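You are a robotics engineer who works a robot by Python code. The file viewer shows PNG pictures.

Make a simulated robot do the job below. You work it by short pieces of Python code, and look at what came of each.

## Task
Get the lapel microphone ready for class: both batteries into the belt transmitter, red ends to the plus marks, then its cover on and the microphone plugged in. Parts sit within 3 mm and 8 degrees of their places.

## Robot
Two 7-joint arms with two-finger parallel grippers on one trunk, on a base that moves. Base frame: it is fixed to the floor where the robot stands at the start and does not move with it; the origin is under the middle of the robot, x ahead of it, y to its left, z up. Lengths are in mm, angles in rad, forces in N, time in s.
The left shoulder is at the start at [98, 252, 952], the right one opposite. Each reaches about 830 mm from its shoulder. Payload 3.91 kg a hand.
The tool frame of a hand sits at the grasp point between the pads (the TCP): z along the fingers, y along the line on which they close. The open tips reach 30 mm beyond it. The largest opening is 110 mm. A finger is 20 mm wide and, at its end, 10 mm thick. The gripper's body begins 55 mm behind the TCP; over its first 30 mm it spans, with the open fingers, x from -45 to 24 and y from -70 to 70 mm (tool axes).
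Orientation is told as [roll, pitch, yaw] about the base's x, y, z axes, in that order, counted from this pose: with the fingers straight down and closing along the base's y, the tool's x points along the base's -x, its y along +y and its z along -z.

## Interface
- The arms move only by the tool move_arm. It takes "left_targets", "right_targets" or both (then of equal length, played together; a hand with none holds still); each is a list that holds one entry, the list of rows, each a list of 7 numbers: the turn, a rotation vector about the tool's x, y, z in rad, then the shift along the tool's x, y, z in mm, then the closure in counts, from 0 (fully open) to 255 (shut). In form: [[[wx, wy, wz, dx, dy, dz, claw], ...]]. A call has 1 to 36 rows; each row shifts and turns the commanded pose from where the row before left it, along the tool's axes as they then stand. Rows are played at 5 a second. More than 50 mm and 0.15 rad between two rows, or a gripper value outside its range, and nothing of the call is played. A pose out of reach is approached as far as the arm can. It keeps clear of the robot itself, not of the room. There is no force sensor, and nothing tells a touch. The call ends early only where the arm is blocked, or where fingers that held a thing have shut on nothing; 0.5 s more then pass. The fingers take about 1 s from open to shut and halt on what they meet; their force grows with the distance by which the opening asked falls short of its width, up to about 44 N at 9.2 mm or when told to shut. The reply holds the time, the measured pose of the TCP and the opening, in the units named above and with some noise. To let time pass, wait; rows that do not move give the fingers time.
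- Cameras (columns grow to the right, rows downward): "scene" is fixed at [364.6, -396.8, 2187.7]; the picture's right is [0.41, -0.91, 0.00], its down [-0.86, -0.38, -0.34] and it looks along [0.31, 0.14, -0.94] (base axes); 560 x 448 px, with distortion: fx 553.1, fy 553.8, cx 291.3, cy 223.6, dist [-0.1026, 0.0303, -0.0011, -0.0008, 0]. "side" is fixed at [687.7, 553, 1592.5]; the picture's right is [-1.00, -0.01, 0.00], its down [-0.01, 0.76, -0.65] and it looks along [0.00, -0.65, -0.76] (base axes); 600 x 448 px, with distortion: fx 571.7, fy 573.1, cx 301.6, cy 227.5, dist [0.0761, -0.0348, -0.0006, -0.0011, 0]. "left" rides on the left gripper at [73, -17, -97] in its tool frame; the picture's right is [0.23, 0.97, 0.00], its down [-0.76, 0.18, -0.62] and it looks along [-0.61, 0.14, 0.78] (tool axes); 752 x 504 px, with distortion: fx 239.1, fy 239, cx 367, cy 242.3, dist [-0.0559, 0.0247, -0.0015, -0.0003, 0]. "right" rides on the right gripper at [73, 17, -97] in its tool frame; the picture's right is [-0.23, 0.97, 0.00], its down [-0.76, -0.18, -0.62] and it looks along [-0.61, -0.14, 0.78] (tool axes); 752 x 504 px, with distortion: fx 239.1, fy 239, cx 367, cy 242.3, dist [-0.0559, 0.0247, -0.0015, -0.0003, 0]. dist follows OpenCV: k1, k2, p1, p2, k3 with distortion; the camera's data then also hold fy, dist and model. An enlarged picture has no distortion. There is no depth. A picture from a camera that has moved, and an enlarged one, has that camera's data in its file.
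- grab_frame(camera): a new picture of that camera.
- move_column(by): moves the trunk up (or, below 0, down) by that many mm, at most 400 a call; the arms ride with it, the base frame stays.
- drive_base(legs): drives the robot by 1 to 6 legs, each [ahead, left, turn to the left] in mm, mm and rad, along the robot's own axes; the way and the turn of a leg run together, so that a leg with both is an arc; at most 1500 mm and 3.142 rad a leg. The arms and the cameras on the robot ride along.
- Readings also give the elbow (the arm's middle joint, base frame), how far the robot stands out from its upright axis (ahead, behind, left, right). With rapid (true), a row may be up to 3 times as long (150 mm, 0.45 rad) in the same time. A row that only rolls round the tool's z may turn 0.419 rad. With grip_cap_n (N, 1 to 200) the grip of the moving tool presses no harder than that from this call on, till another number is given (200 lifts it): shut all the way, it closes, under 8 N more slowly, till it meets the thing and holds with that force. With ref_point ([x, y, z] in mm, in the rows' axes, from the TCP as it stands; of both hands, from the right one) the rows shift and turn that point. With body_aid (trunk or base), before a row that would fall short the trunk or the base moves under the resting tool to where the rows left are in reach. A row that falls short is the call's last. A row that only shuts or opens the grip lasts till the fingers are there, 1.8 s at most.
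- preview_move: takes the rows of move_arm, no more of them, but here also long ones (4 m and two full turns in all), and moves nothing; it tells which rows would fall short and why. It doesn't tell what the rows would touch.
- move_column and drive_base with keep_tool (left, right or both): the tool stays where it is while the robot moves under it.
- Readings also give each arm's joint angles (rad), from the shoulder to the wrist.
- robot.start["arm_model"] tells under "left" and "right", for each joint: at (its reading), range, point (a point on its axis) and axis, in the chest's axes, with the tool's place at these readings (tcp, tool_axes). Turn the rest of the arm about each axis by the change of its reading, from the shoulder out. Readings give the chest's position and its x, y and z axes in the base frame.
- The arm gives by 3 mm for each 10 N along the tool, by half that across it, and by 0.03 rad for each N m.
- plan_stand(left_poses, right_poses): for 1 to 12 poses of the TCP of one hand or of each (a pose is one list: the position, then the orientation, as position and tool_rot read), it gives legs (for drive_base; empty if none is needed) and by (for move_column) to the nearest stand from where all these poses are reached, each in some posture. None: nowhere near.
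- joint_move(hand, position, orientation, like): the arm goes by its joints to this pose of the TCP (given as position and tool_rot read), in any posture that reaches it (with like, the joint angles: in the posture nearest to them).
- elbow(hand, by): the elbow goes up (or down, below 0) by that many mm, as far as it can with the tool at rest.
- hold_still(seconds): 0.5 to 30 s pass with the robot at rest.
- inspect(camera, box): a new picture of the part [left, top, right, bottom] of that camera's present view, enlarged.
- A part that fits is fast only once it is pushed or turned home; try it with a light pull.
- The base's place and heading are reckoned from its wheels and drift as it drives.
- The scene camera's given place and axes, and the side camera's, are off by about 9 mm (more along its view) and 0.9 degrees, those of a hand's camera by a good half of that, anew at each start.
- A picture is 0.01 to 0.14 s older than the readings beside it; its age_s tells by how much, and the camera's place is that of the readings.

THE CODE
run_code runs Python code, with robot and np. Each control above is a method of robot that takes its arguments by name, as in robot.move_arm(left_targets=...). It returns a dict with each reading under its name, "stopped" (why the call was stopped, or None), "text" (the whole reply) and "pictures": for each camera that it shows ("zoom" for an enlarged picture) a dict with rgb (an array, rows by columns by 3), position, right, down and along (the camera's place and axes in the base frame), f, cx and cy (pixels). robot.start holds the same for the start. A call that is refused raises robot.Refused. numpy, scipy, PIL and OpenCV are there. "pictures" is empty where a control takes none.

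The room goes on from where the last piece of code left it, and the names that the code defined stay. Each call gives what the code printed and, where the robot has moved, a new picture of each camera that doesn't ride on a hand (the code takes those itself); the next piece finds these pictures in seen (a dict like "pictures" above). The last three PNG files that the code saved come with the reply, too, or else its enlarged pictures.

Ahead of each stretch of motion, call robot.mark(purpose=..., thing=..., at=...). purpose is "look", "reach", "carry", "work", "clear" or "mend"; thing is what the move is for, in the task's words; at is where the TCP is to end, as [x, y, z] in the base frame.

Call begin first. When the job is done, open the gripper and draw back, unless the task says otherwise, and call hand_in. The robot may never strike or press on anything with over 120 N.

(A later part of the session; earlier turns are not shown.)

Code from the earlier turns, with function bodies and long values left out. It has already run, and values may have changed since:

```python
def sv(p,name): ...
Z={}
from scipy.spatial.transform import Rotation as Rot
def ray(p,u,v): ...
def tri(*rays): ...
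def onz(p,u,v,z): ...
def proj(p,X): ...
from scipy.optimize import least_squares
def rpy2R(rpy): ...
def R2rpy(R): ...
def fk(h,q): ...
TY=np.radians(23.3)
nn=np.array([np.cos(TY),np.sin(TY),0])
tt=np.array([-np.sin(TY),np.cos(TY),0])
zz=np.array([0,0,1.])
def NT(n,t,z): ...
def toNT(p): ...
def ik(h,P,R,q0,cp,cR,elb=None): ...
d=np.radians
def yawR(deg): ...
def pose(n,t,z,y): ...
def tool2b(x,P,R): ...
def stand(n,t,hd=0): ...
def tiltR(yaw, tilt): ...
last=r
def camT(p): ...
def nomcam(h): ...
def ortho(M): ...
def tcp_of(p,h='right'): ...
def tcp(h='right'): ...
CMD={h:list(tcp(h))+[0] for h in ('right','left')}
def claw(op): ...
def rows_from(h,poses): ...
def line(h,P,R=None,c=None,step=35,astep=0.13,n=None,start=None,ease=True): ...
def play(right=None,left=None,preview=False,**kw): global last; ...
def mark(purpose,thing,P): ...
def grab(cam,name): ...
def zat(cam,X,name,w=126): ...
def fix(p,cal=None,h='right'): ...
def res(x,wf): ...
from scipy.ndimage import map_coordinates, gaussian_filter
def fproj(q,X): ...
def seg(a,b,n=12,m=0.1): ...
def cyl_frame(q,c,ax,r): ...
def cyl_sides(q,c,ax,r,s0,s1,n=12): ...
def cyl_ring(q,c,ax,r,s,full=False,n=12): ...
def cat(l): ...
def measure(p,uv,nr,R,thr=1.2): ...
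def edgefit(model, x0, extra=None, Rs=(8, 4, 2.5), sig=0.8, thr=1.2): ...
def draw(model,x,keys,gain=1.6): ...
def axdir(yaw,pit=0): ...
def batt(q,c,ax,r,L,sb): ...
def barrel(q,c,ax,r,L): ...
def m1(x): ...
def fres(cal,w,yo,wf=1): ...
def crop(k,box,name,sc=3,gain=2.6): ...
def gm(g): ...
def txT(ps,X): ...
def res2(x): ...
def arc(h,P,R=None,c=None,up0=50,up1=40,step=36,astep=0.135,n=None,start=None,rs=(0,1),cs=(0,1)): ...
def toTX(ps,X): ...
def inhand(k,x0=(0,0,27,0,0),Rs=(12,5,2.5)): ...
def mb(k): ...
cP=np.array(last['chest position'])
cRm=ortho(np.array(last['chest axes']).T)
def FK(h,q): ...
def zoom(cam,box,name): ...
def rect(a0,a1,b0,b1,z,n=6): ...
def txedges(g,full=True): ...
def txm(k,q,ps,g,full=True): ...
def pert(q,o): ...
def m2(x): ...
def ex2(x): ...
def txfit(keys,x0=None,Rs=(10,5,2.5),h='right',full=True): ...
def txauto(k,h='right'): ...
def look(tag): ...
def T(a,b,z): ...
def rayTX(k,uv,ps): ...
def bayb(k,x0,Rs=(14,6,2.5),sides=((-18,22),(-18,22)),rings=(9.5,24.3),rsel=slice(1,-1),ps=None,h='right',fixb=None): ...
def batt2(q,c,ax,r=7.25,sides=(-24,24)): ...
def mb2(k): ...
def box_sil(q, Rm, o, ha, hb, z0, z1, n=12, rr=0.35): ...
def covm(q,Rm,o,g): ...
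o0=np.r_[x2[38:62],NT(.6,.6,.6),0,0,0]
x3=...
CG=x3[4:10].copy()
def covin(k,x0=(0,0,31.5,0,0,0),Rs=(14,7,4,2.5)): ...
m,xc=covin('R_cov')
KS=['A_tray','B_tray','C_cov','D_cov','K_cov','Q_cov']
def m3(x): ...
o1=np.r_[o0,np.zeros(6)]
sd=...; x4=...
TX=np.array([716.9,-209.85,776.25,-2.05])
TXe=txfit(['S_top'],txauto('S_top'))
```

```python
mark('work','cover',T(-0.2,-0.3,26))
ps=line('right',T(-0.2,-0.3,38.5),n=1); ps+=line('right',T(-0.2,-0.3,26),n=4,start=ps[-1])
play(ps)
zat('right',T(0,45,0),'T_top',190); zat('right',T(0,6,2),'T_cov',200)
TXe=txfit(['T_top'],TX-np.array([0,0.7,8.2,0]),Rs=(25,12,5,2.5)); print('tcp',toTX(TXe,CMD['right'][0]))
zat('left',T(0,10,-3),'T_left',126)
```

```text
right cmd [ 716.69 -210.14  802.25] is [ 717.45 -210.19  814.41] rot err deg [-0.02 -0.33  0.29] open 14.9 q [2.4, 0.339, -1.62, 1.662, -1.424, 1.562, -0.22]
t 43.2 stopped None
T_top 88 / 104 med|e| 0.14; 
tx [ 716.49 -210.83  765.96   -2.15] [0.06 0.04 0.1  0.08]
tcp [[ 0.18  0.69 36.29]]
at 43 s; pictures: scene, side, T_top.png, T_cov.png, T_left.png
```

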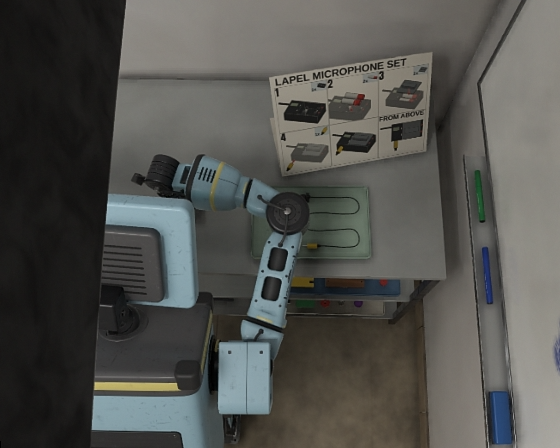

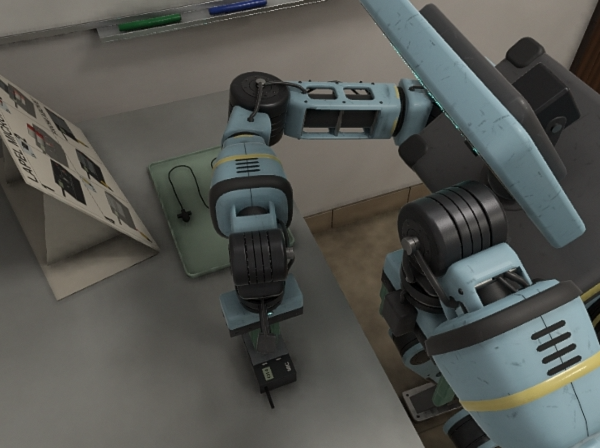

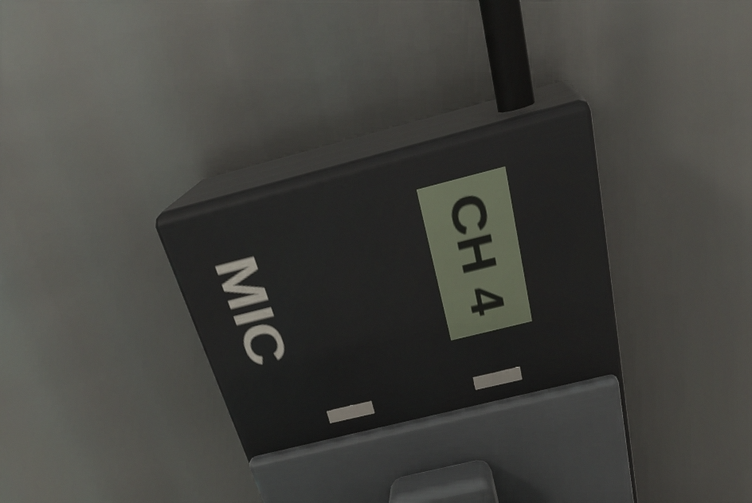

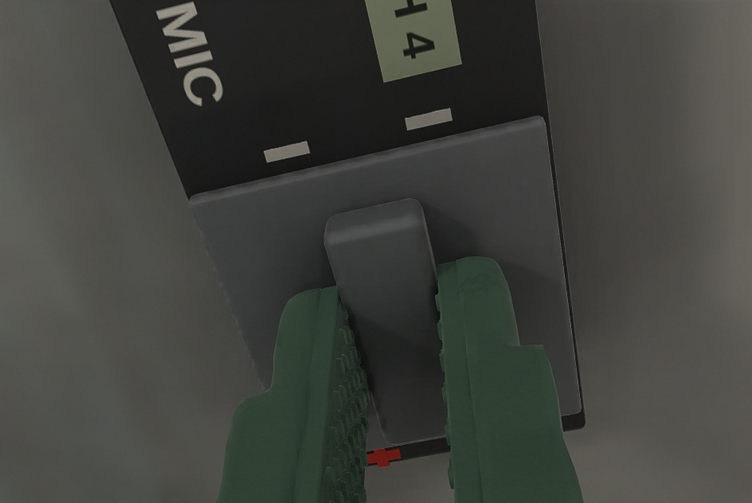

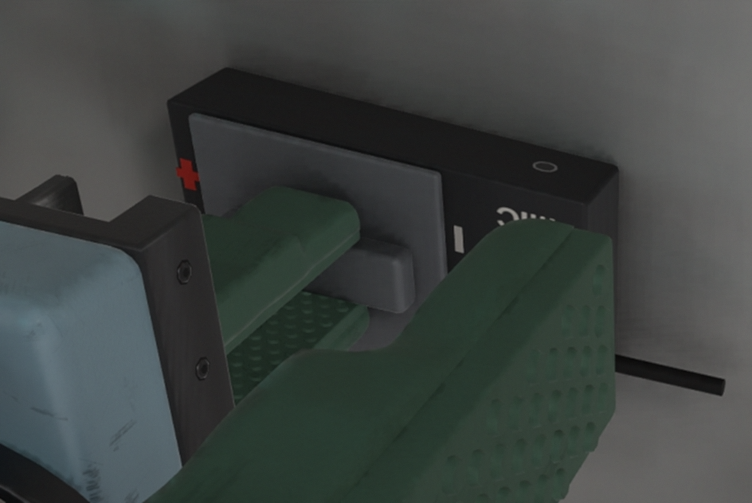

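```python
crop('T_left',[150,55,480,330],'tl3',3,3.0)
zoom('side',[235,335,310,400],'T_side'); print(Z['T_side']['rgb'].shape)
crop('T_side',[20,20,500,420],'ts2',2,2.6)
zat('right',T(-15,25,2),'T_c1',126); crop('T_c1',[0,0,752,503],'tc1',1,2.6)
```

```text
(447, 600, 3)
at 43 s; pictures: ts2.png, T_c1.png, tc1.png
```

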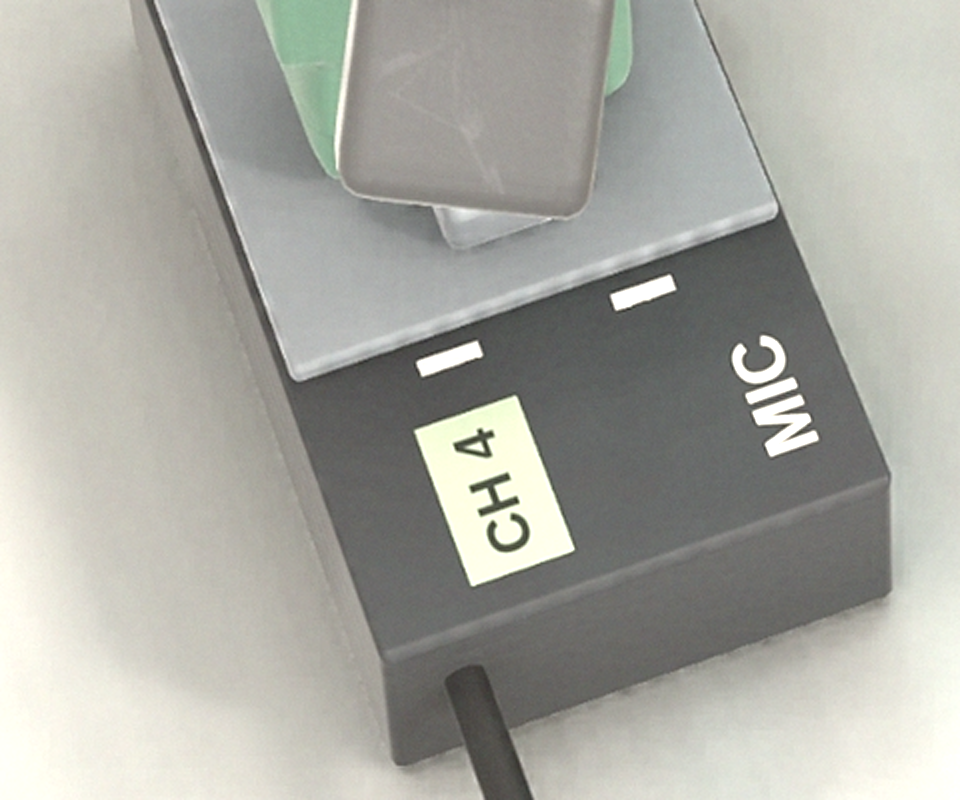

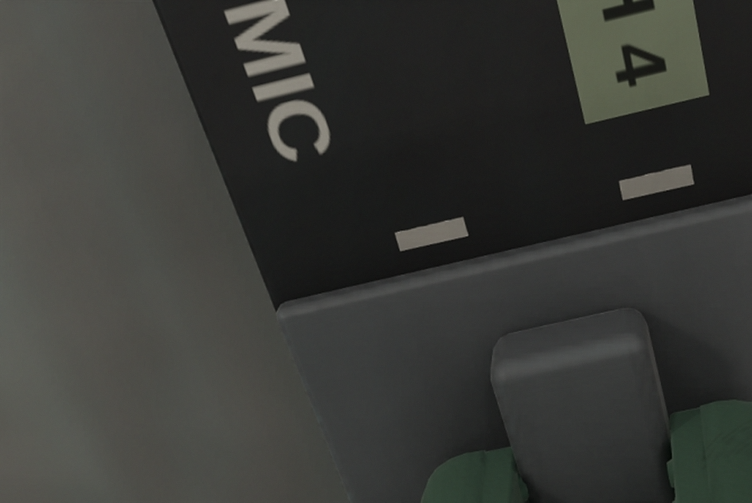

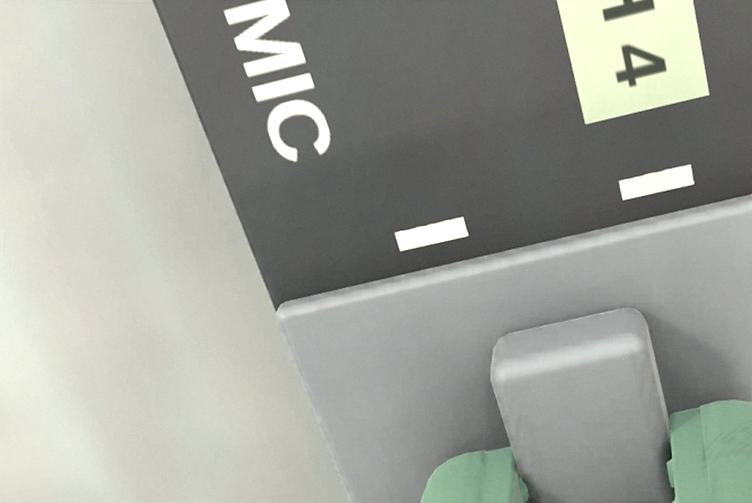

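```python
def pnp(k,pts,ps,h=None):
    q0=dict(Z[k]); 
    for a in('position','right','down','along'): q0[a]=np.array(q0[a],float)
    X=txT(ps,[p[0] for p in pts]); uv=np.array([p[1] for p in pts])
    s=least_squares(lambda o:np.r_[(fproj(pert(q0,o),X)-uv).ravel(),o[:3]/8,o[3:]/.6],np.zeros(6)); print(k,s.x,s.fun[:-6].round(1))
    return pert(q0,s.x)
def rTX(q,uv,ps):
    o,dd=ray(q,*uv); return toTX(ps,o)[0], dd@Rot.from_euler('z',TY+d(ps[3])).as_matrix()
def hit(r,i,v): return r[0]+r[1]*(v-r[0][i])/r[1][i]
ql=pnp('T_left',[((-11.5,-32.4,.3),(187,174)),((-11.5,32.5,.3),(458.5,239)),((-29.7,-35,-.2),(167,101)),((-29.7,-35,-27),(229,67)),((-29.7,64,-27),(620,166)),((-29.7,49.8,-14.5),(545,166))],TX)
qs_=pnp('ts2',[((18,39.5,.3),(415,430)),((6,39.5,.3),(516,396)),((6,59.5,.3),(574,551)),((18,59.5,.3),(473,586)),((11.5,32.5,.3),(449.5,358.5)),((-11.5,32.5,.3),(643.5,292)),((-29.7,64,-.2),(891,472))],TX)
qr=fix(Z['T_top'])
print(tri(rTX(ql,(442,171),TX),rTX(qs_,(779,217),TX),rTX(qr,(249,458),TXe)))
for z in (0,1,2): print(z,hit(rTX(ql,(442,171),TX),2,z),hit(rTX(ql,(193,112),TX),2,z),hit(rTX(qs_,(779,217),TX),2,z),hit(rTX(qs_,(293,382),TX),2,z),hit(rTX(qr,(249,458),TXe),2,z),hit(rTX(qr,(617,374),TXe),2,z))
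qr2=fix(Z['T_cov'])
for z in (2,3,4,5): print(z,[hit(rTX(qr2,uv,TXe),2,z)[:2] for uv in [(188,204),(546,122),(582,413),(367,448)]])
sv(Z['tl3'],'tl3.png')
```

```text
T_left [ 3.42  8.77 -5.57 -0.87 -0.02 -0.54] [ 2.5  0.4 -0.4 -0.4 -0.7 -1.4 -2.   0.2 -1.6 -0.8  2.   2.1]
ts2 [-14.42   0.09  -0.56  -0.16  -0.73  -0.58] [-0.2  1.5  0.  -0.8  1.7 -2.6  0.3 -0.2 -0.1  0.5 -2.1 -1.6  0.3  3.2]
(array([-29.15,  29.46,   0.55]), [0.2091590429597403, 0.27097447601592667, 0.44673194452498255])
0 [-28.82  29.43   0.  ] [-28.28 -29.05   0.  ] [-29.31  29.46   0.  ] [28.7  28.49  0.  ] [-29.37  28.78   0.  ] [29.14 29.    0.  ]
1 [-29.31  29.87   1.  ] [-28.77 -28.44   1.  ] [-29.15  29.98   1.  ] [28.79 29.01  1.  ] [-29.03  29.15   1.  ] [29.06 29.37  1.  ]
2 [-29.8   30.31   2.  ] [-29.26 -27.82   2.  ] [-28.99  30.5    2.  ] [28.88 29.54  2.  ] [-28.69  29.52   2.  ] [28.97 29.74  2.  ]
2 [array([-29.31,  28.24]), array([29.16, 28.59]), array([ 29.27, -29.  ]), array([-13.28, -28.35])]
3 [array([-28.97,  28.62]), array([29.07, 28.96]), array([ 29.18, -28.2 ]), array([-13.06, -27.55])]
4 [array([-28.62,  29.  ]), array([28.98, 29.34]), array([ 29.09, -27.4 ]), array([-12.83, -26.76])]
5 [array([-28.28,  29.38]), array([28.9 , 29.72]), array([ 29.  , -26.59]), array([-12.61, -25.96])]
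at 43 s; pictures: tl3.png
```

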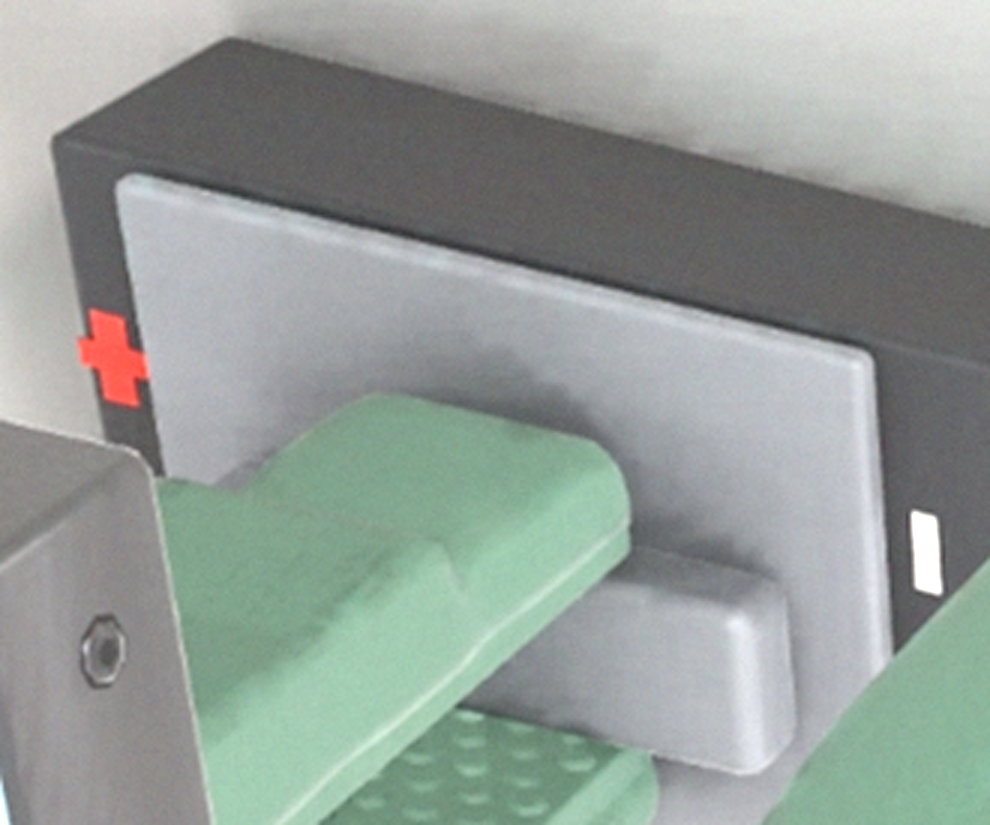

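```python
mark('work','cover',T(-0.1,0,39.5))
play(line('right',T(-0.1,0,39.5),n=3))
zat('right',T(0,45,0),'U_top',190); zat('right',T(0,6,5),'U_cov',200)
TXe=txfit(['U_top'],TX+np.array([0,-0.7,2,0]),Rs=(25,12,5,2.5)); print('tcp',toTX(TXe,CMD['right'][0]))
zat('left',T(0,10,-3),'U_left',126)
```

```text
right cmd [ 716.8  -209.85  815.75] is [ 716.7  -209.58  817.4 ] rot err deg [ 0.05 -0.12  0.32] open 14.9 q [2.405, 0.337, -1.613, 1.662, -1.415, 1.569, -0.218]
t 44.2 stopped None
U_top 87 / 104 med|e| 0.13; 
tx [ 716.58 -210.52  779.47   -2.17] [0.06 0.04 0.1  0.08]
tcp [[ 0.19  0.68 36.28]]
at 44 s; pictures: scene, side, U_top.png, U_cov.png, U_left.png
```

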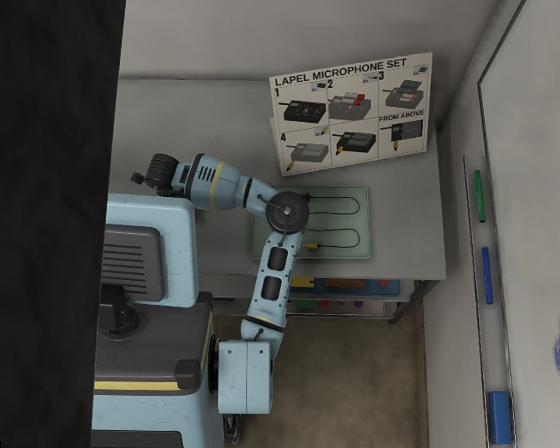

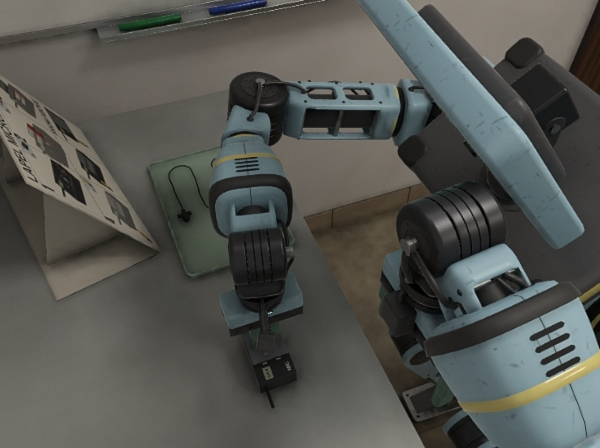

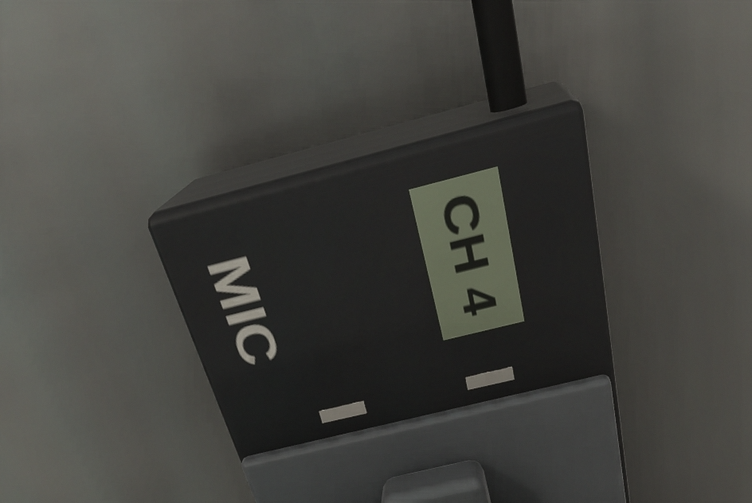

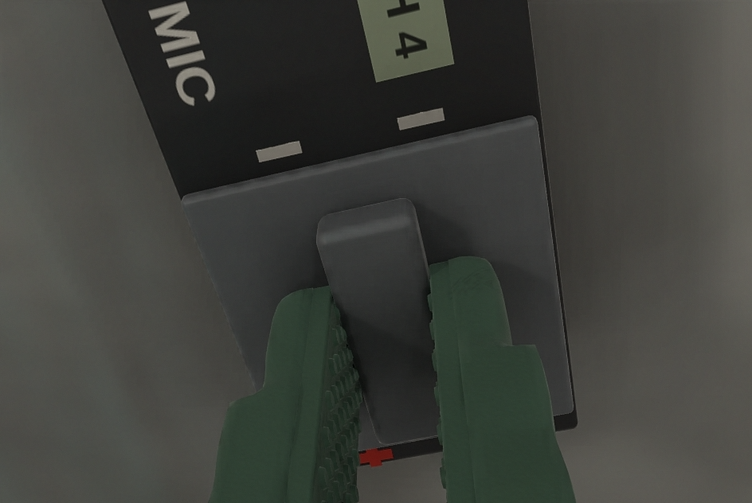

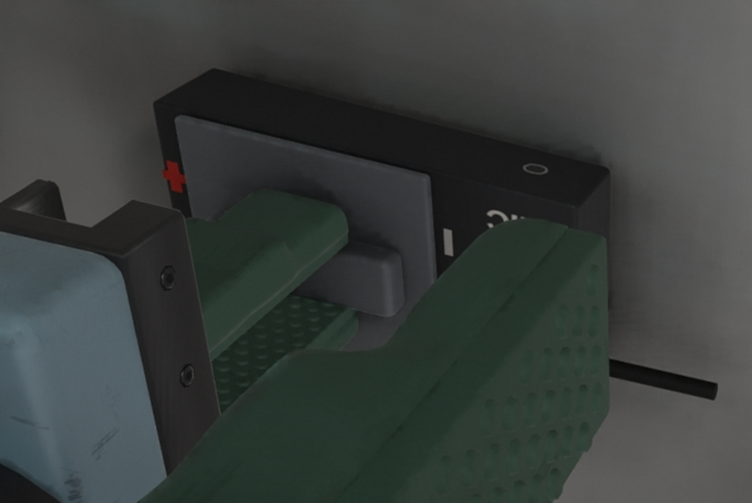

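```python
TH=40
Rp=tiltR(-90,TH); Cn_=np.array([-10,0,30.2])
Pp=NT(619.56,-568.8,753.9)-Rp@Cn_
plug_t=Rp.T@(NT(619.56,-562.34,758.5)-Pp); print('Pp',toNT(Pp),'plug in tool',plug_t)
Rj=tiltR(-180+TX[3],TH)
Pj=T(-29.75-12.5,49.8,-14.5)-Rj@plug_t; print('Pj',toNT(Pj))
q=np.array(last['right_joint angles'])
for nm,P,R in (('plug',Pp,Rp),('pre',Pj-25*nn,Rj),('in',Pj,Rj)):
    q,e,el=ik('right',P,R,q,cP,cRm); print(nm,q,round(e,1),toNT(el))
tv=T(0,1,0)-T(0,0,0); av=T(1,0,0)-T(0,0,0)
RL=Rot.from_rotvec(d(15)*tv).as_matrix()@yawR(-90+TX[3]); print(toNT(RL[:,2]),toNT(RL[:,0]),toNT(RL[:,1]))
PL=T(29.75+1,49.8,-18)-RL@np.array([0,-10,30]); print(toNT(PL))
print(ik('left',PL,RL,np.array(last['left_joint angles']),cP,cRm))
ps0=line('right',T(-0.1,0,36.0),n=1); ps0+=[(ps0[-1][0],ps0[-1][1],claw(26))]
ps=arc('right',Pp+18*zz,Rp,up0=75,up1=40,start=ps0[-1],rs=(0.15,0.95))
r=play(ps0+ps,preview=True)
```

```text
Pp [ 619.56 -580.55  783.46] plug in tool [-2.09  0.   30.83]
Pj [ 658.26 -157.92  786.71]
plug [ 2.31  1.59 -1.71  1.84 -0.9   1.36 -1.42] 0.0 [ 315.19 -750.07  949.39]
pre [ 2.25  0.16 -1.64  2.2  -2.23  1.84  2.01] 0.0 [ 624.42 -439.85  953.21]
in [ 2.25  0.19 -1.64  2.14 -2.24  1.78  1.94] 0.0 [ 623.68 -448.68  953.81]
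[-0.26  0.01 -0.97] [0.04 1.   0.  ] [ 0.97 -0.03 -0.26]
[ 766.82 -161.81  784.64]
(array([ 2.19,  0.06, -1.42,  1.06,  1.68, -1.82, -0.57]), np.float64(0.001005824826481795), array([543.12, 317.62, 940.34]))
every row is in reach
at 44 s; pictures: scene, side
```

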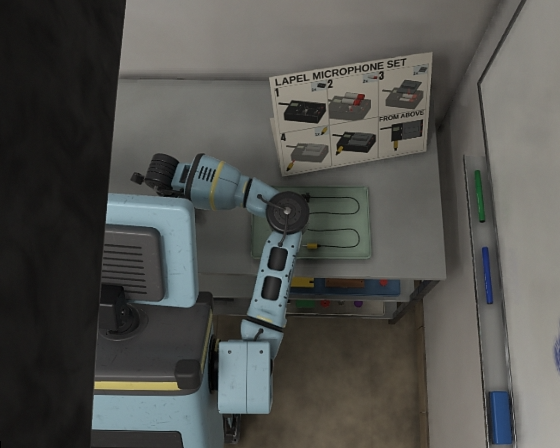

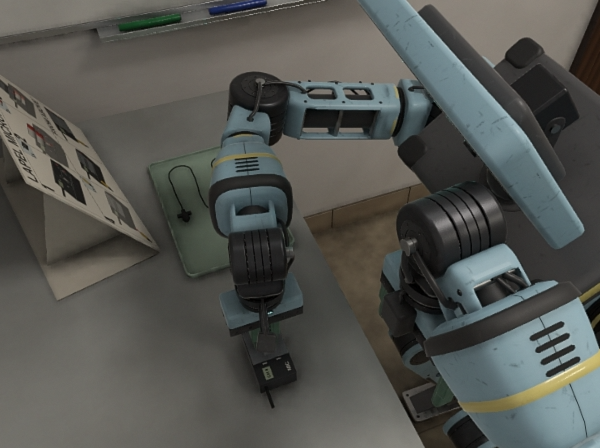

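```python
mark('clear','cover',T(-0.1,0,36))
play(ps0)
assert last['right_opening']>22
mark('reach','microphone plug',Pp)
play(ps)
grab('right','V')
zat('right',NT(619.6,-555,765),'V_f',126)
zat('left',T(0,20,-10),'V_left',126)
```

```text
right cmd [ 716.8  -209.85  812.25] is [ 717.67 -209.73  814.74] rot err deg [ 0.09 -0.13  0.2 ] open 25.9 q [2.402, 0.337, -1.616, 1.662, -1.422, 1.566, -0.218]
t 44.9 stopped None
right cmd [ 619.56 -580.55  801.46] is [ 620.41 -579.81  802.77] rot err deg [ 0.2  -0.09 -0.12] open 25.9 q [2.066, 1.592, -1.415, 1.847, -0.887, 1.391, -1.384]
t 48.0 stopped None
at 48 s; pictures: scene, side, V.png, V_f.png, V_left.png
```

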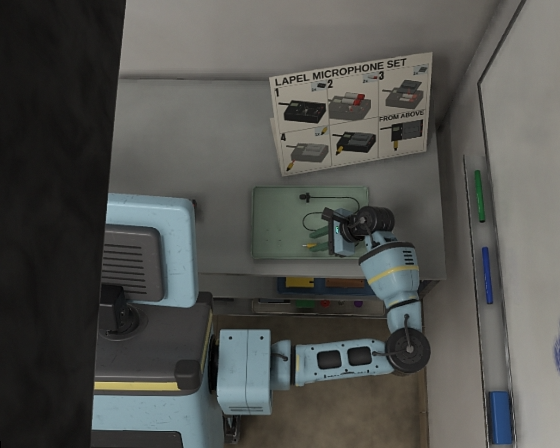

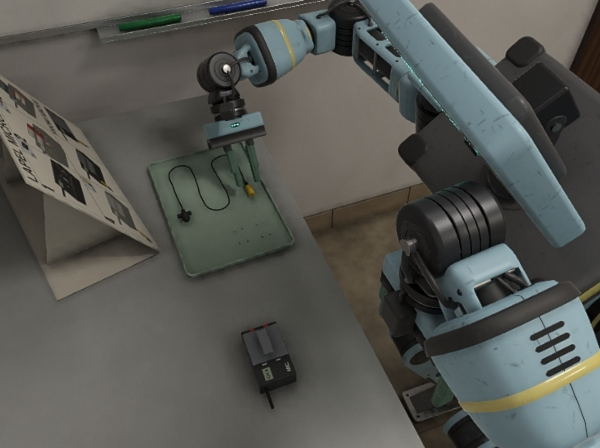

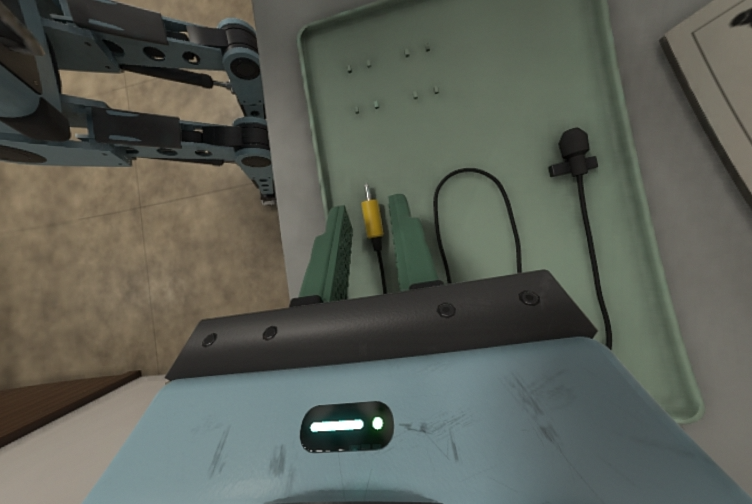

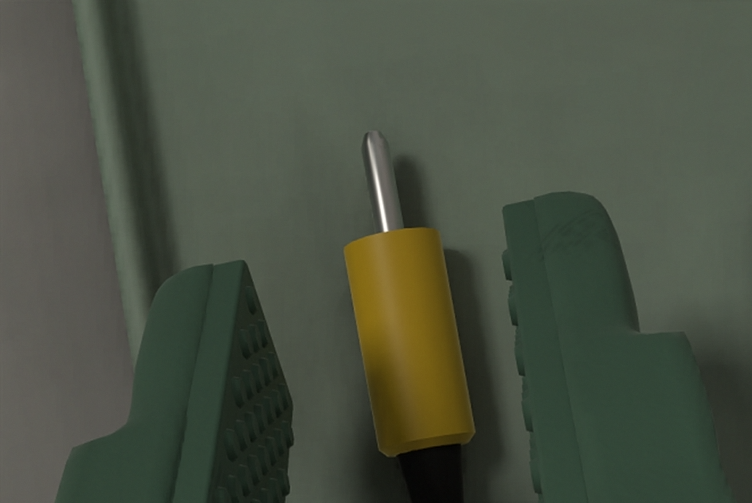

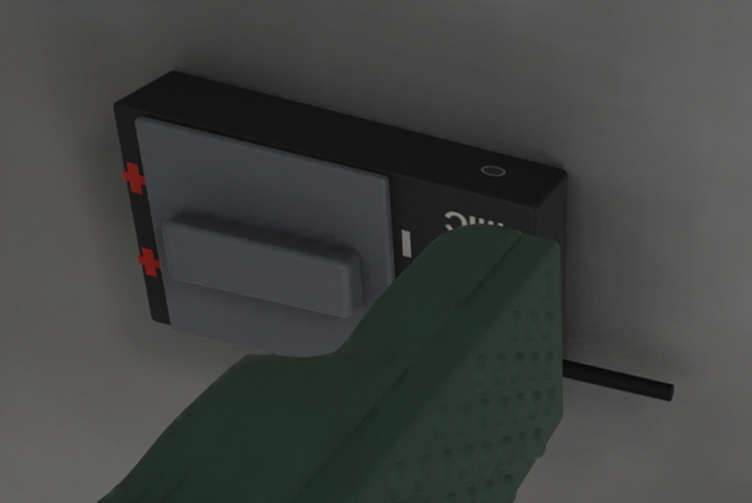

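```python
def plugm(q,c,ax,sides=(-12,12),rear=True):
    l=cyl_sides(q,c,ax,6,*sides,16)+[cyl_ring(q,c,ax,6,12.5,n=14)]+cyl_sides(q,c,ax,1.75,14,24,8)
    if rear: l.append(cyl_ring(q,c,ax,6,-12.5,n=14))
    return cat(l)
q=fix(Z['V_f'])
m=lambda x:[('V_f',q,*plugm(q,NT(*x[:3]),axdir(x[3],x[4])))]
xv,sd=edgefit(m,[619.56,-562.34,758.4,90,0],lambda x:[x[4]/.5],Rs=(20,10,5,2.5),thr=.7); print(xv,sd); draw(m,xv,['V_f'])
print(tri(ray(q,373,130),ray(fix(Z['C_plug']),338,212),ray(fix(Z['K_plug']),404,191),ray(fix(Z['B_tray']),147,368)))
X,e=tri(ray(q,373,130),ray(fix(Z['C_plug']),338,212),ray(fix(Z['K_plug']),404,191),ray(fix(Z['B_tray']),147,368)); print(toNT(X))
# tray pegs seen from K and V
zat('right',NT(629,-460,755),'V_peg',126)
print([toNT(onz(fix(Z['K_f']),*uv,756)) for uv in [(633,86),(655,300)]])
```

```text
V_f 66 / 76 med|e| 0.15; 
[ 618.74 -562.1   759.09   90.14   -0.11] [0.05 0.09 0.41 0.1  0.46]
(array([ 781.22, -247.46,  760.22]), [0.7348404789625852, 0.6310373644266974, 0.4180386760037696, 0.7241267701300501])
[ 619.63 -536.28  760.22]
[array([ 636.84, -477.84,  756.  ]), array([ 636.67, -444.46,  756.  ])]
at 48 s; pictures: o_V_f.png, V_peg.png
```

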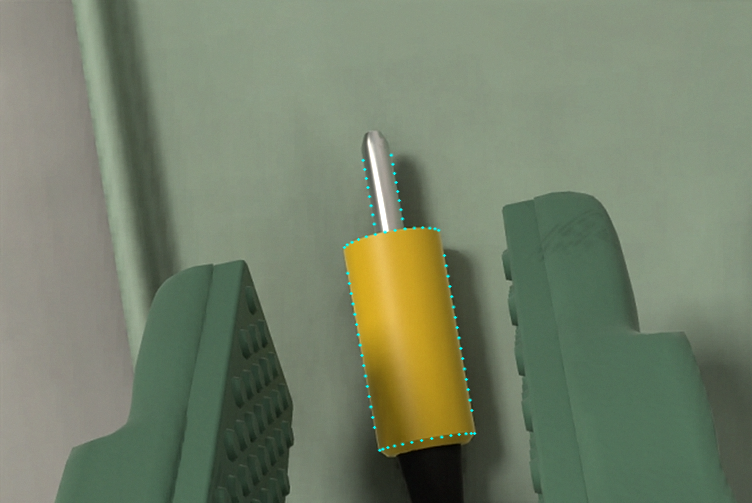

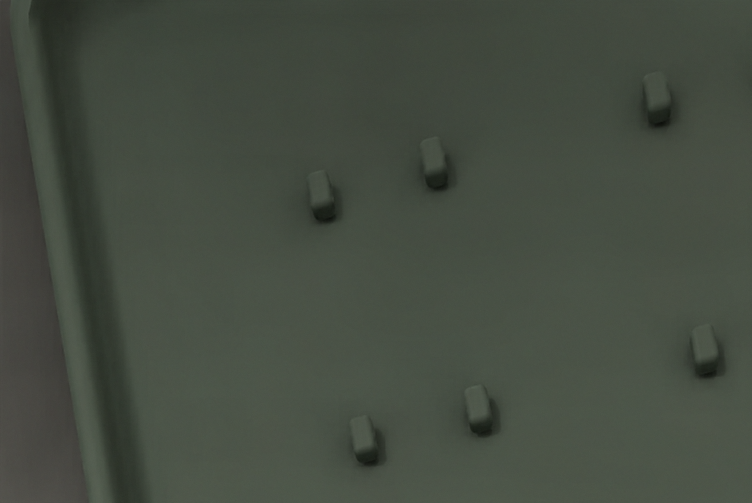

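```python
P=Pp+NT(-0.7,0.2,0.5)
ps=line('right',P+4*zz,n=1); ps+=line('right',P,n=1,start=ps[-1]); ps+=[(P,ps[-1][1],255)]
play(ps,grip_cap_n=40)
def plugin(k,x0,Rs=(20,10,5,2.5),sides=(8,12),pin=True):
    q=fix(Z[k]); P,R=Z[k]['_t']
    def axis(x): a=Rp.T@axdir(90+x[3],x[4]); return a
    def m(x):
        c=P+R@(plug_t+Rp.T@NT(*x[:3])); ax=R@axis(x)
        l=cyl_sides(q,c,ax,6,*sides,10)+[cyl_ring(q,c,ax,6,12.5,n=14),cyl_sides(q,c,ax,6,-11,6,14)[0],cyl_sides(q,c,ax,6,-11,6,14)[1]][:1]
        X,T_=cyl_ring(q,c,ax,6,-12.5,n=14); l.append((X[3:-3],T_[3:-3]))
        if pin: l+=cyl_sides(q,c,ax,1.75,14,24,10)
        return [(k,q,*cat(l))]
    x,sd=edgefit(m,x0,lambda x:[x[4]/1.5],Rs=Rs,thr=.7); print('plug in hand',x,sd); return m,x
zat('right',NT(619.6,-555,760),'W_f',126)
m,xp=plugin('W_f',np.zeros(5)); draw(m,xp,['W_f'])
```

```text
right cmd [ 618.86 -580.35  783.96] is [ 619.04 -581.3   785.46] rot err deg [ 0.1  -0.06 -0.12] open 10.3 q [2.035, 1.59, -1.436, 1.847, -0.895, 1.353, -1.415]
t 49.2 stopped None
W_f 38 / 62 med|e| 0.53; 
plug in hand [ 0.51 -1.3   6.   -2.45 -1.3 ] [0.1  0.16 0.59 0.29 0.97]
at 49 s; pictures: scene, side, W_f.png, o_W_f.png
```

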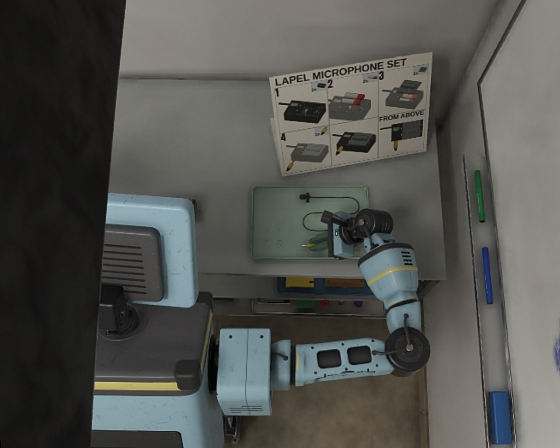

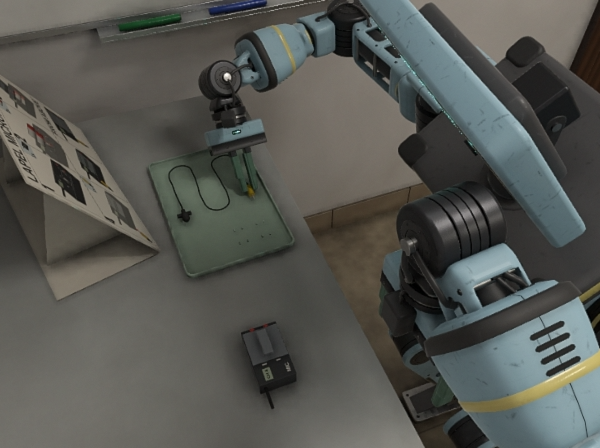

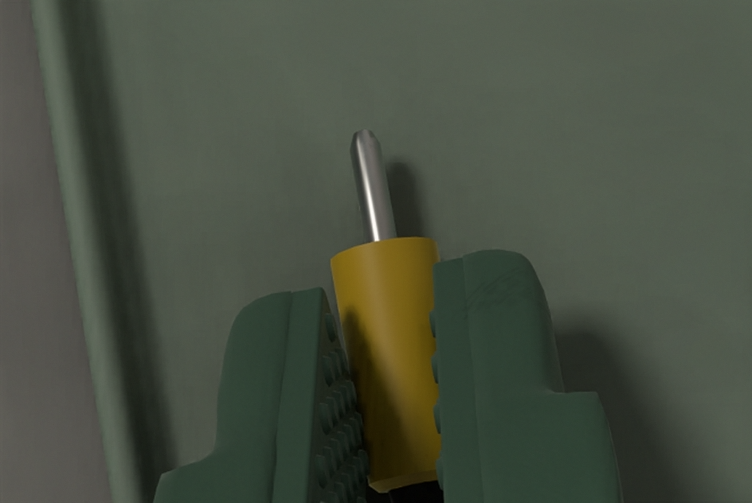

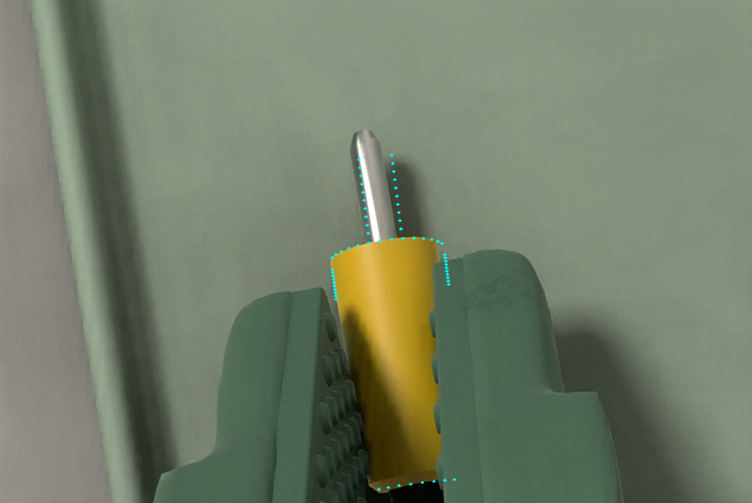

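```python
def yel(k):
    im=Z[k]['rgb'].astype(float); y=np.clip((im[...,0]-im[...,2])/(im[...,0]+im[...,2]+8),0,1)*100
    Z[k]['_g']=gaussian_filter(np.stack([im[...,0]-im[...,2],im[...,0]*.3,0*y],-1),(0.8,0.8,0))
def plugin(k,x0,Rs=(8,4,2.5),prior=(0,0,0,0,0),ps_=(1,1,1,.5,1)):
    q=fix(Z[k]); P,R=Z[k]['_t']; yel(k)
    def m(x):
        c=P+R@(plug_t+Rp.T@NT(*x[:3])); ax=R@Rp.T@axdir(90+x[3],x[4])
        a=cyl_sides(q,c,ax,6,10.7,12.3,5); b=cyl_sides(q,c,ax,6,2,12,14)
        i=0 if fproj(q,a[0][0])[0,0]>fproj(q,a[1][0])[0,0] else 1
        l=[a[i],b[1-i],cyl_ring(q,c,ax,6,12.5,n=18)]
        X,T_=cyl_ring(q,c,ax,6,-12.5,n=24); l.append((X[8:-8],T_[8:-8]))
        return [(k,q,*cat(l))]
    x,sd=edgefit(m,x0,lambda x:(x-np.array(prior))/np.array(ps_),Rs=Rs,thr=.5); print('plug in hand',x,sd); return m,x
m,xp=plugin('W_f',np.zeros(5)); draw(m,xp,['W_f'])
def plugpose(x,P,R): return P+R@(plug_t+Rp.T@NT(*x[:3])), R@Rp.T@axdir(90+x[3],x[4])
c,ax=plugpose(xp,*Z['W_f']['_t']); print(fproj(fix(Z['W_f']),np.array([c+ax*26.5,c+ax*26])))
print(fproj(fix(Z['V_f']),np.array([NT(*xv[:3])+axdir(xv[3],xv[4])*s for s in (26.5,26)])))
```

```text
W_f 44 / 45 med|e| 0.16; 
plug in hand [-0.02  0.38 -0.73  0.23 -0.08] [0.07 0.1  0.37 0.29 0.63]
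[[361.36 129.55]
 [362.14 133.93]]
[[371.84 129.38]
 [372.54 133.35]]
at 49 s; pictures: o_W_f.png
```

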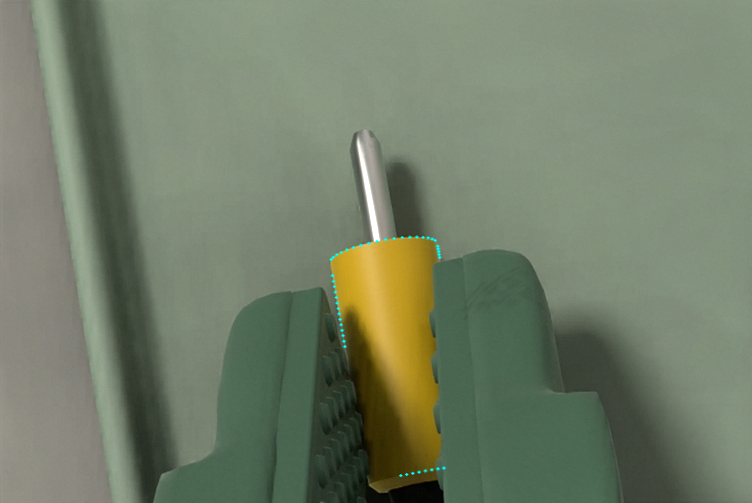

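```python
TX=np.array([716.7,-210.3,776.2,-2.1])
av=T(1,0,0)-T(0,0,0); tv=T(0,1,0)-T(0,0,0)
Rj=tiltR(-180+TX[3],TH)
pt=plug_t+Rp.T@NT(0,0.3,-0.4)
Pj=T(-29.75-12.5,49.8,-14.5)-Rj@pt
ps=arc('right',Pj-19*av,Rj,up0=70,up1=40*zz-20*nn,step=32,rs=(0.1,0.95))
r=play(ps+line('right',Pj+5*av,start=ps[-1]),preview=True)
if 'every row' in r['text']:
    mark('carry','microphone plug',Pj)
    play(ps)
    grab('right','X')
    zat('right',T(-35,49.8,-12),'X_f',170)
    zat('left',T(-35,30,-12),'X_left',126)
```

```text
right hand would fall short: row 8, 9, 10, 11, 12, 13, 14, 15, 16 (row 8: joint 4 at its end (1 is at the shoulder); short by 8.0 mm and 0.035 rad; another posture of the arm reaches the last pose; with body_aid the robot looks for a place from which the rows are in reach)
at 49 s; pictures: scene, side
```

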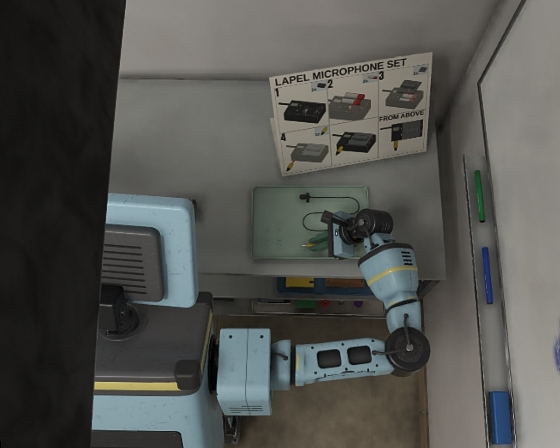

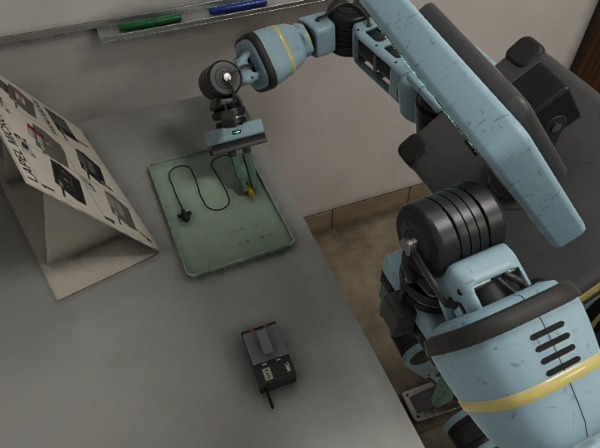

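```python
def carrypath(bow,r0,n=18):
    ps=arc('right',Pj-19*av,Rj,up0=70*zz+bow*nn,up1=50*zz-5*nn,n=n,rs=(r0,1))
    return ps
for bow,r0 in ((0,.38),(50,.38),(90,.38)):
    ps=carrypath(bow,r0); print(bow,r0)
    r=play(ps+line('right',Pj+5*av,start=ps[-1]),preview=True)
    q=np.array(last['right_joint angles']); mx=[]
    for P,R,c in ps:
        q,e,el=ik('right',P,R,q,cP,cRm); mx.append(q)
    print(np.array(mx)[:,3],np.array(mx)[-1])
    if 'every row' in r['text']: print([toNT(P+R@(pt+Rp.T@tt*26.5)).round() for P,R,c in ps])
```

```text
0 0.38
every row is in reach
[1.85 1.9  1.96 2.02 2.07 2.11 2.16 2.25 2.33 2.41 2.46 2.5  2.51 2.48 2.43 2.34 2.25 2.19] [ 2.09  0.17 -1.52  2.19 -2.34  1.95  1.88]
[array([ 619., -532.,  769.]), array([ 620., -514.,  783.]), array([ 621., -488.,  791.]), array([ 622., -462.,  797.]), array([ 623., -435.,  801.]), array([ 624., -408.,  803.]), array([ 626., -380.,  805.]), array([ 633., -354.,  805.]), array([ 641., -328.,  805.]), array([ 648., -303.,  804.]), array([ 655., -280.,  803.]), array([ 661., -256.,  801.]), array([ 667., -234.,  798.]), array([ 672., -213.,  794.]), array([ 676., -192.,  789.]), array([ 680., -172.,  782.]), array([ 682., -158.,  771.]), array([ 684., -159.,  762.])]
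50 0.38
every row is in reach
[1.83 1.85 1.89 1.94 1.98 2.03 2.08 2.17 2.27 2.35 2.41 2.46 2.47 2.46 2.41 2.34 2.25 2.19] [ 2.09  0.17 -1.52  2.19 -2.34  1.95  1.88]
[array([ 625., -533.,  767.]), array([ 634., -517.,  781.]), array([ 640., -492.,  790.]), array([ 643., -465.,  796.]), array([ 645., -438.,  800.]), array([ 646., -411.,  803.]), array([ 647., -383.,  804.]), array([ 654., -356.,  805.]), array([ 660., -331.,  805.]), array([ 665., -305.,  805.]), array([ 670., -281.,  803.]), array([ 674., -258.,  801.]), array([ 677., -235.,  798.]), array([ 680., -214.,  794.]), array([ 682., -192.,  789.]), array([ 682., -172.,  782.]), array([ 683., -158.,  771.]), array([ 684., -159.,  762.])]
90 0.38
every row is in reach
[1.82 1.8  1.83 1.87 1.91 1.95 2.01 2.11 2.21 2.3  2.37 2.42 2.44 2.44 2.4  2.33 2.25 2.19] [ 2.09  0.17 -1.52  2.19 -2.34  1.95  1.88]
[array([ 628., -534.,  765.]), array([ 643., -521.,  778.]), array([ 653., -498.,  789.]), array([ 659., -471.,  795.]), array([ 662., -444.,  800.]), array([ 663., -416.,  803.]), array([ 664., -388.,  804.]), array([ 670., -360.,  805.]), array([ 675., -334.,  805.]), array([ 679., -309.,  805.]), array([ 682., -284.,  803.]), array([ 685., -260.,  801.]), array([ 686., -237.,  798.]), array([ 687., -215.,  795.]), array([ 686., -193.,  789.]), array([ 685., -173.,  782.]), array([ 684., -158.,  771.]), array([ 684., -159.,  762.])]
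at 49 s; pictures: scene, side
```

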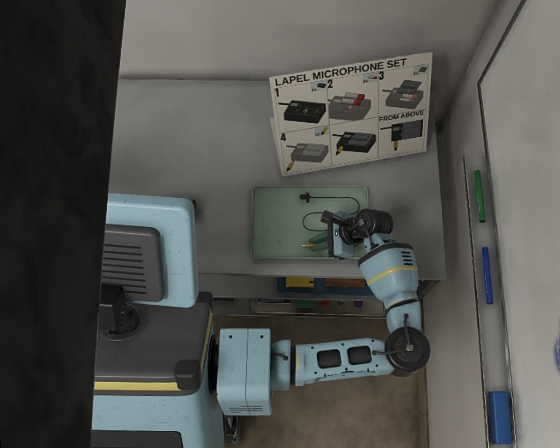

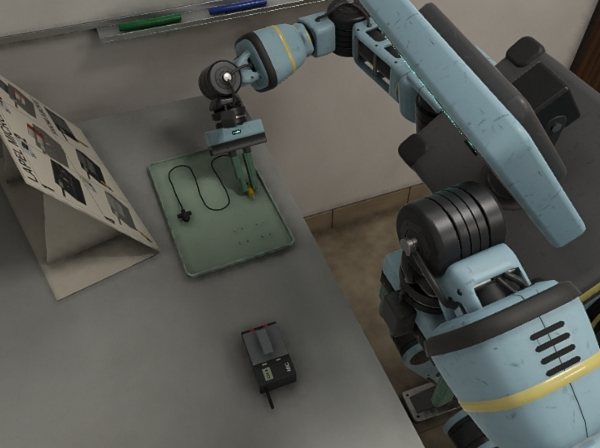

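```python
ps=arc('right',Pj-19*av,Rj,up0=70*zz+60*nn,up1=50*zz-8*nn,n=19,rs=(7/19,18.3/19))
r=play(ps+line('right',Pj+5*av,start=ps[-1]),preview=True)
if 'every row' in r['text']:
    mark('carry','microphone plug',Pj)
    play(ps)
    grab('right','X')
    zat('right',T(-35,49.8,-12),'X_f',170)
    zat('left',T(-35,30,-12),'X_left',126)
```

```text
every row is in reach
right cmd [ 638.82 -157.61  787.06] is [ 638.84 -156.86  789.79] rot err deg [-0.01 -0.2   0.22] open 10.3 q [2.316, 0.154, -1.689, 2.19, -2.189, 1.777, 2.042]
t 53.4 stopped None
at 53 s; pictures: scene, side, X.png, X_f.png, X_left.png
```

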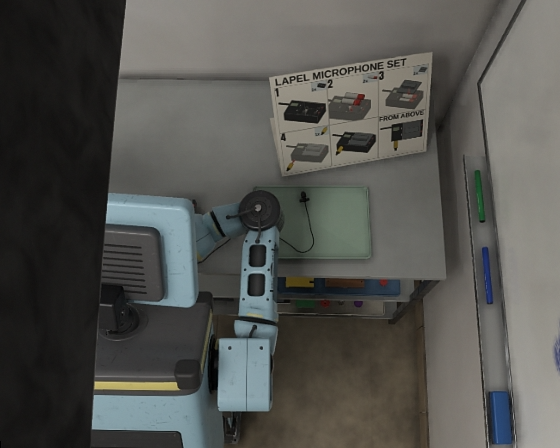

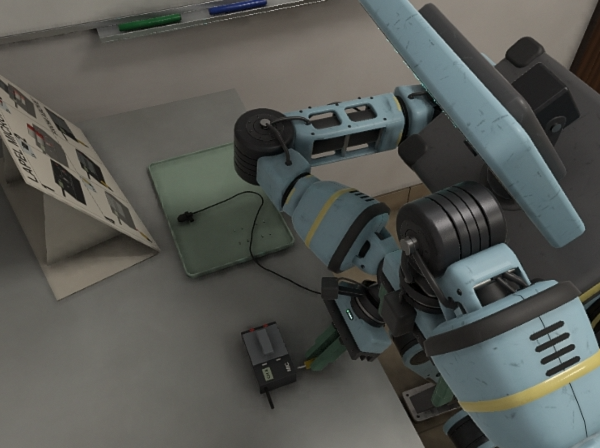

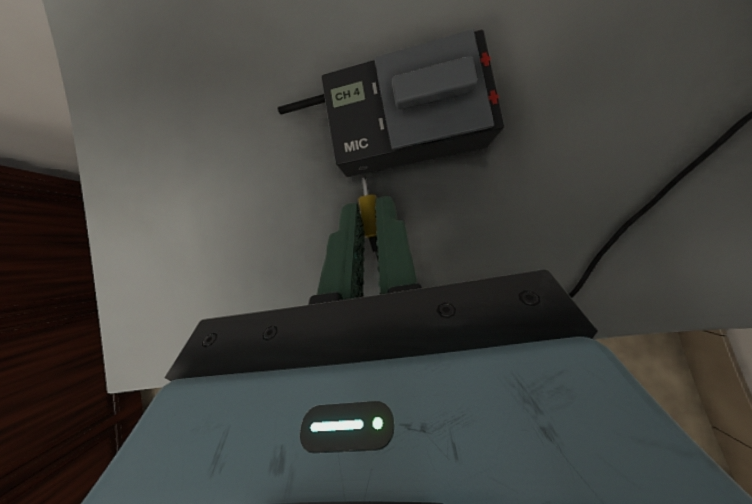

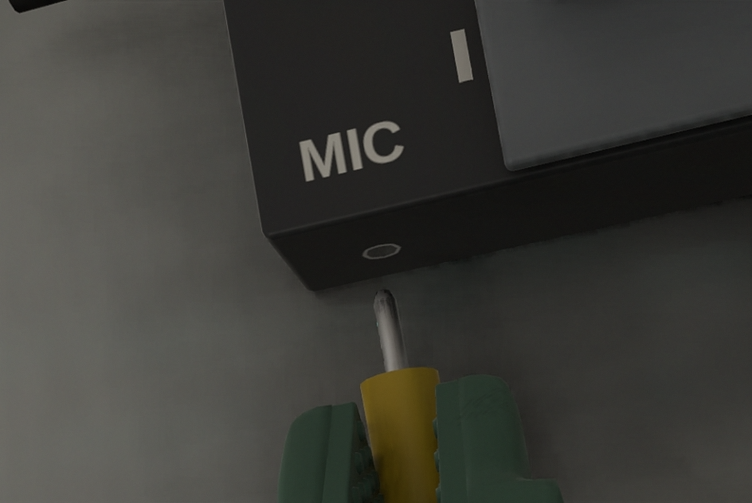

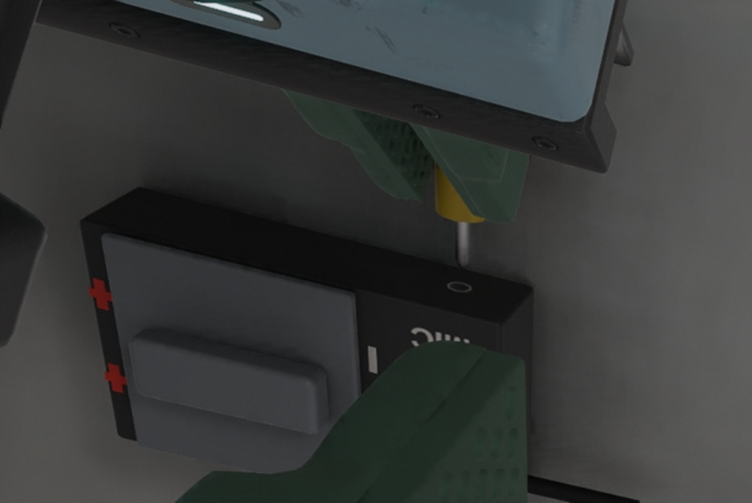

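```python
zat('right',T(-42,49.8,-14),'X_p',126); zat('right',T(5,42,0),'X_top',150)
zoom('side',[250,330,350,405],'X_side')
m,xp2=plugin('X_p',xp)
TXe=txfit(['X_top'],txauto('X_top'),full=False)
q=fix(Z['X_f']); print('jack',hit(rTX(q,(381.5,251.5),TXe),0,-29.9))
c,ax=plugpose(xp2,*CMD['right'][:2]); print('tip',toTX(TXe,c+26.5*ax),'ctr',toTX(TXe,c))
crop('X_left',[400,190,540,320],'xl',6,2.5); crop('X_side',[220,150,400,290],'xs',5,2.5); crop('X_f',[310,220,470,400],'xr',5,2.5)
```

```text
X_p 37 / 45 med|e| 0.08; 
plug in hand [-0.15  0.17 -1.22  0.41 -0.34] [0.09 0.14 0.55 0.3  0.68]
auto [ 704.7 -202. ] -12.965721130371094 (10.28842544555664, 5.844626426696777)
X_top 14 / 64 med|e| 0.63; 
tx [ 707.13 -201.47  772.66  -11.83] [0.24 0.1  0.36 0.23]
jack [-29.9   34.99   0.17]
tip [[-31.67  36.85 -11.93]] ctr [[-57.75  32.19 -11.78]]
at 53 s; pictures: xl.png, xs.png, xr.png
```

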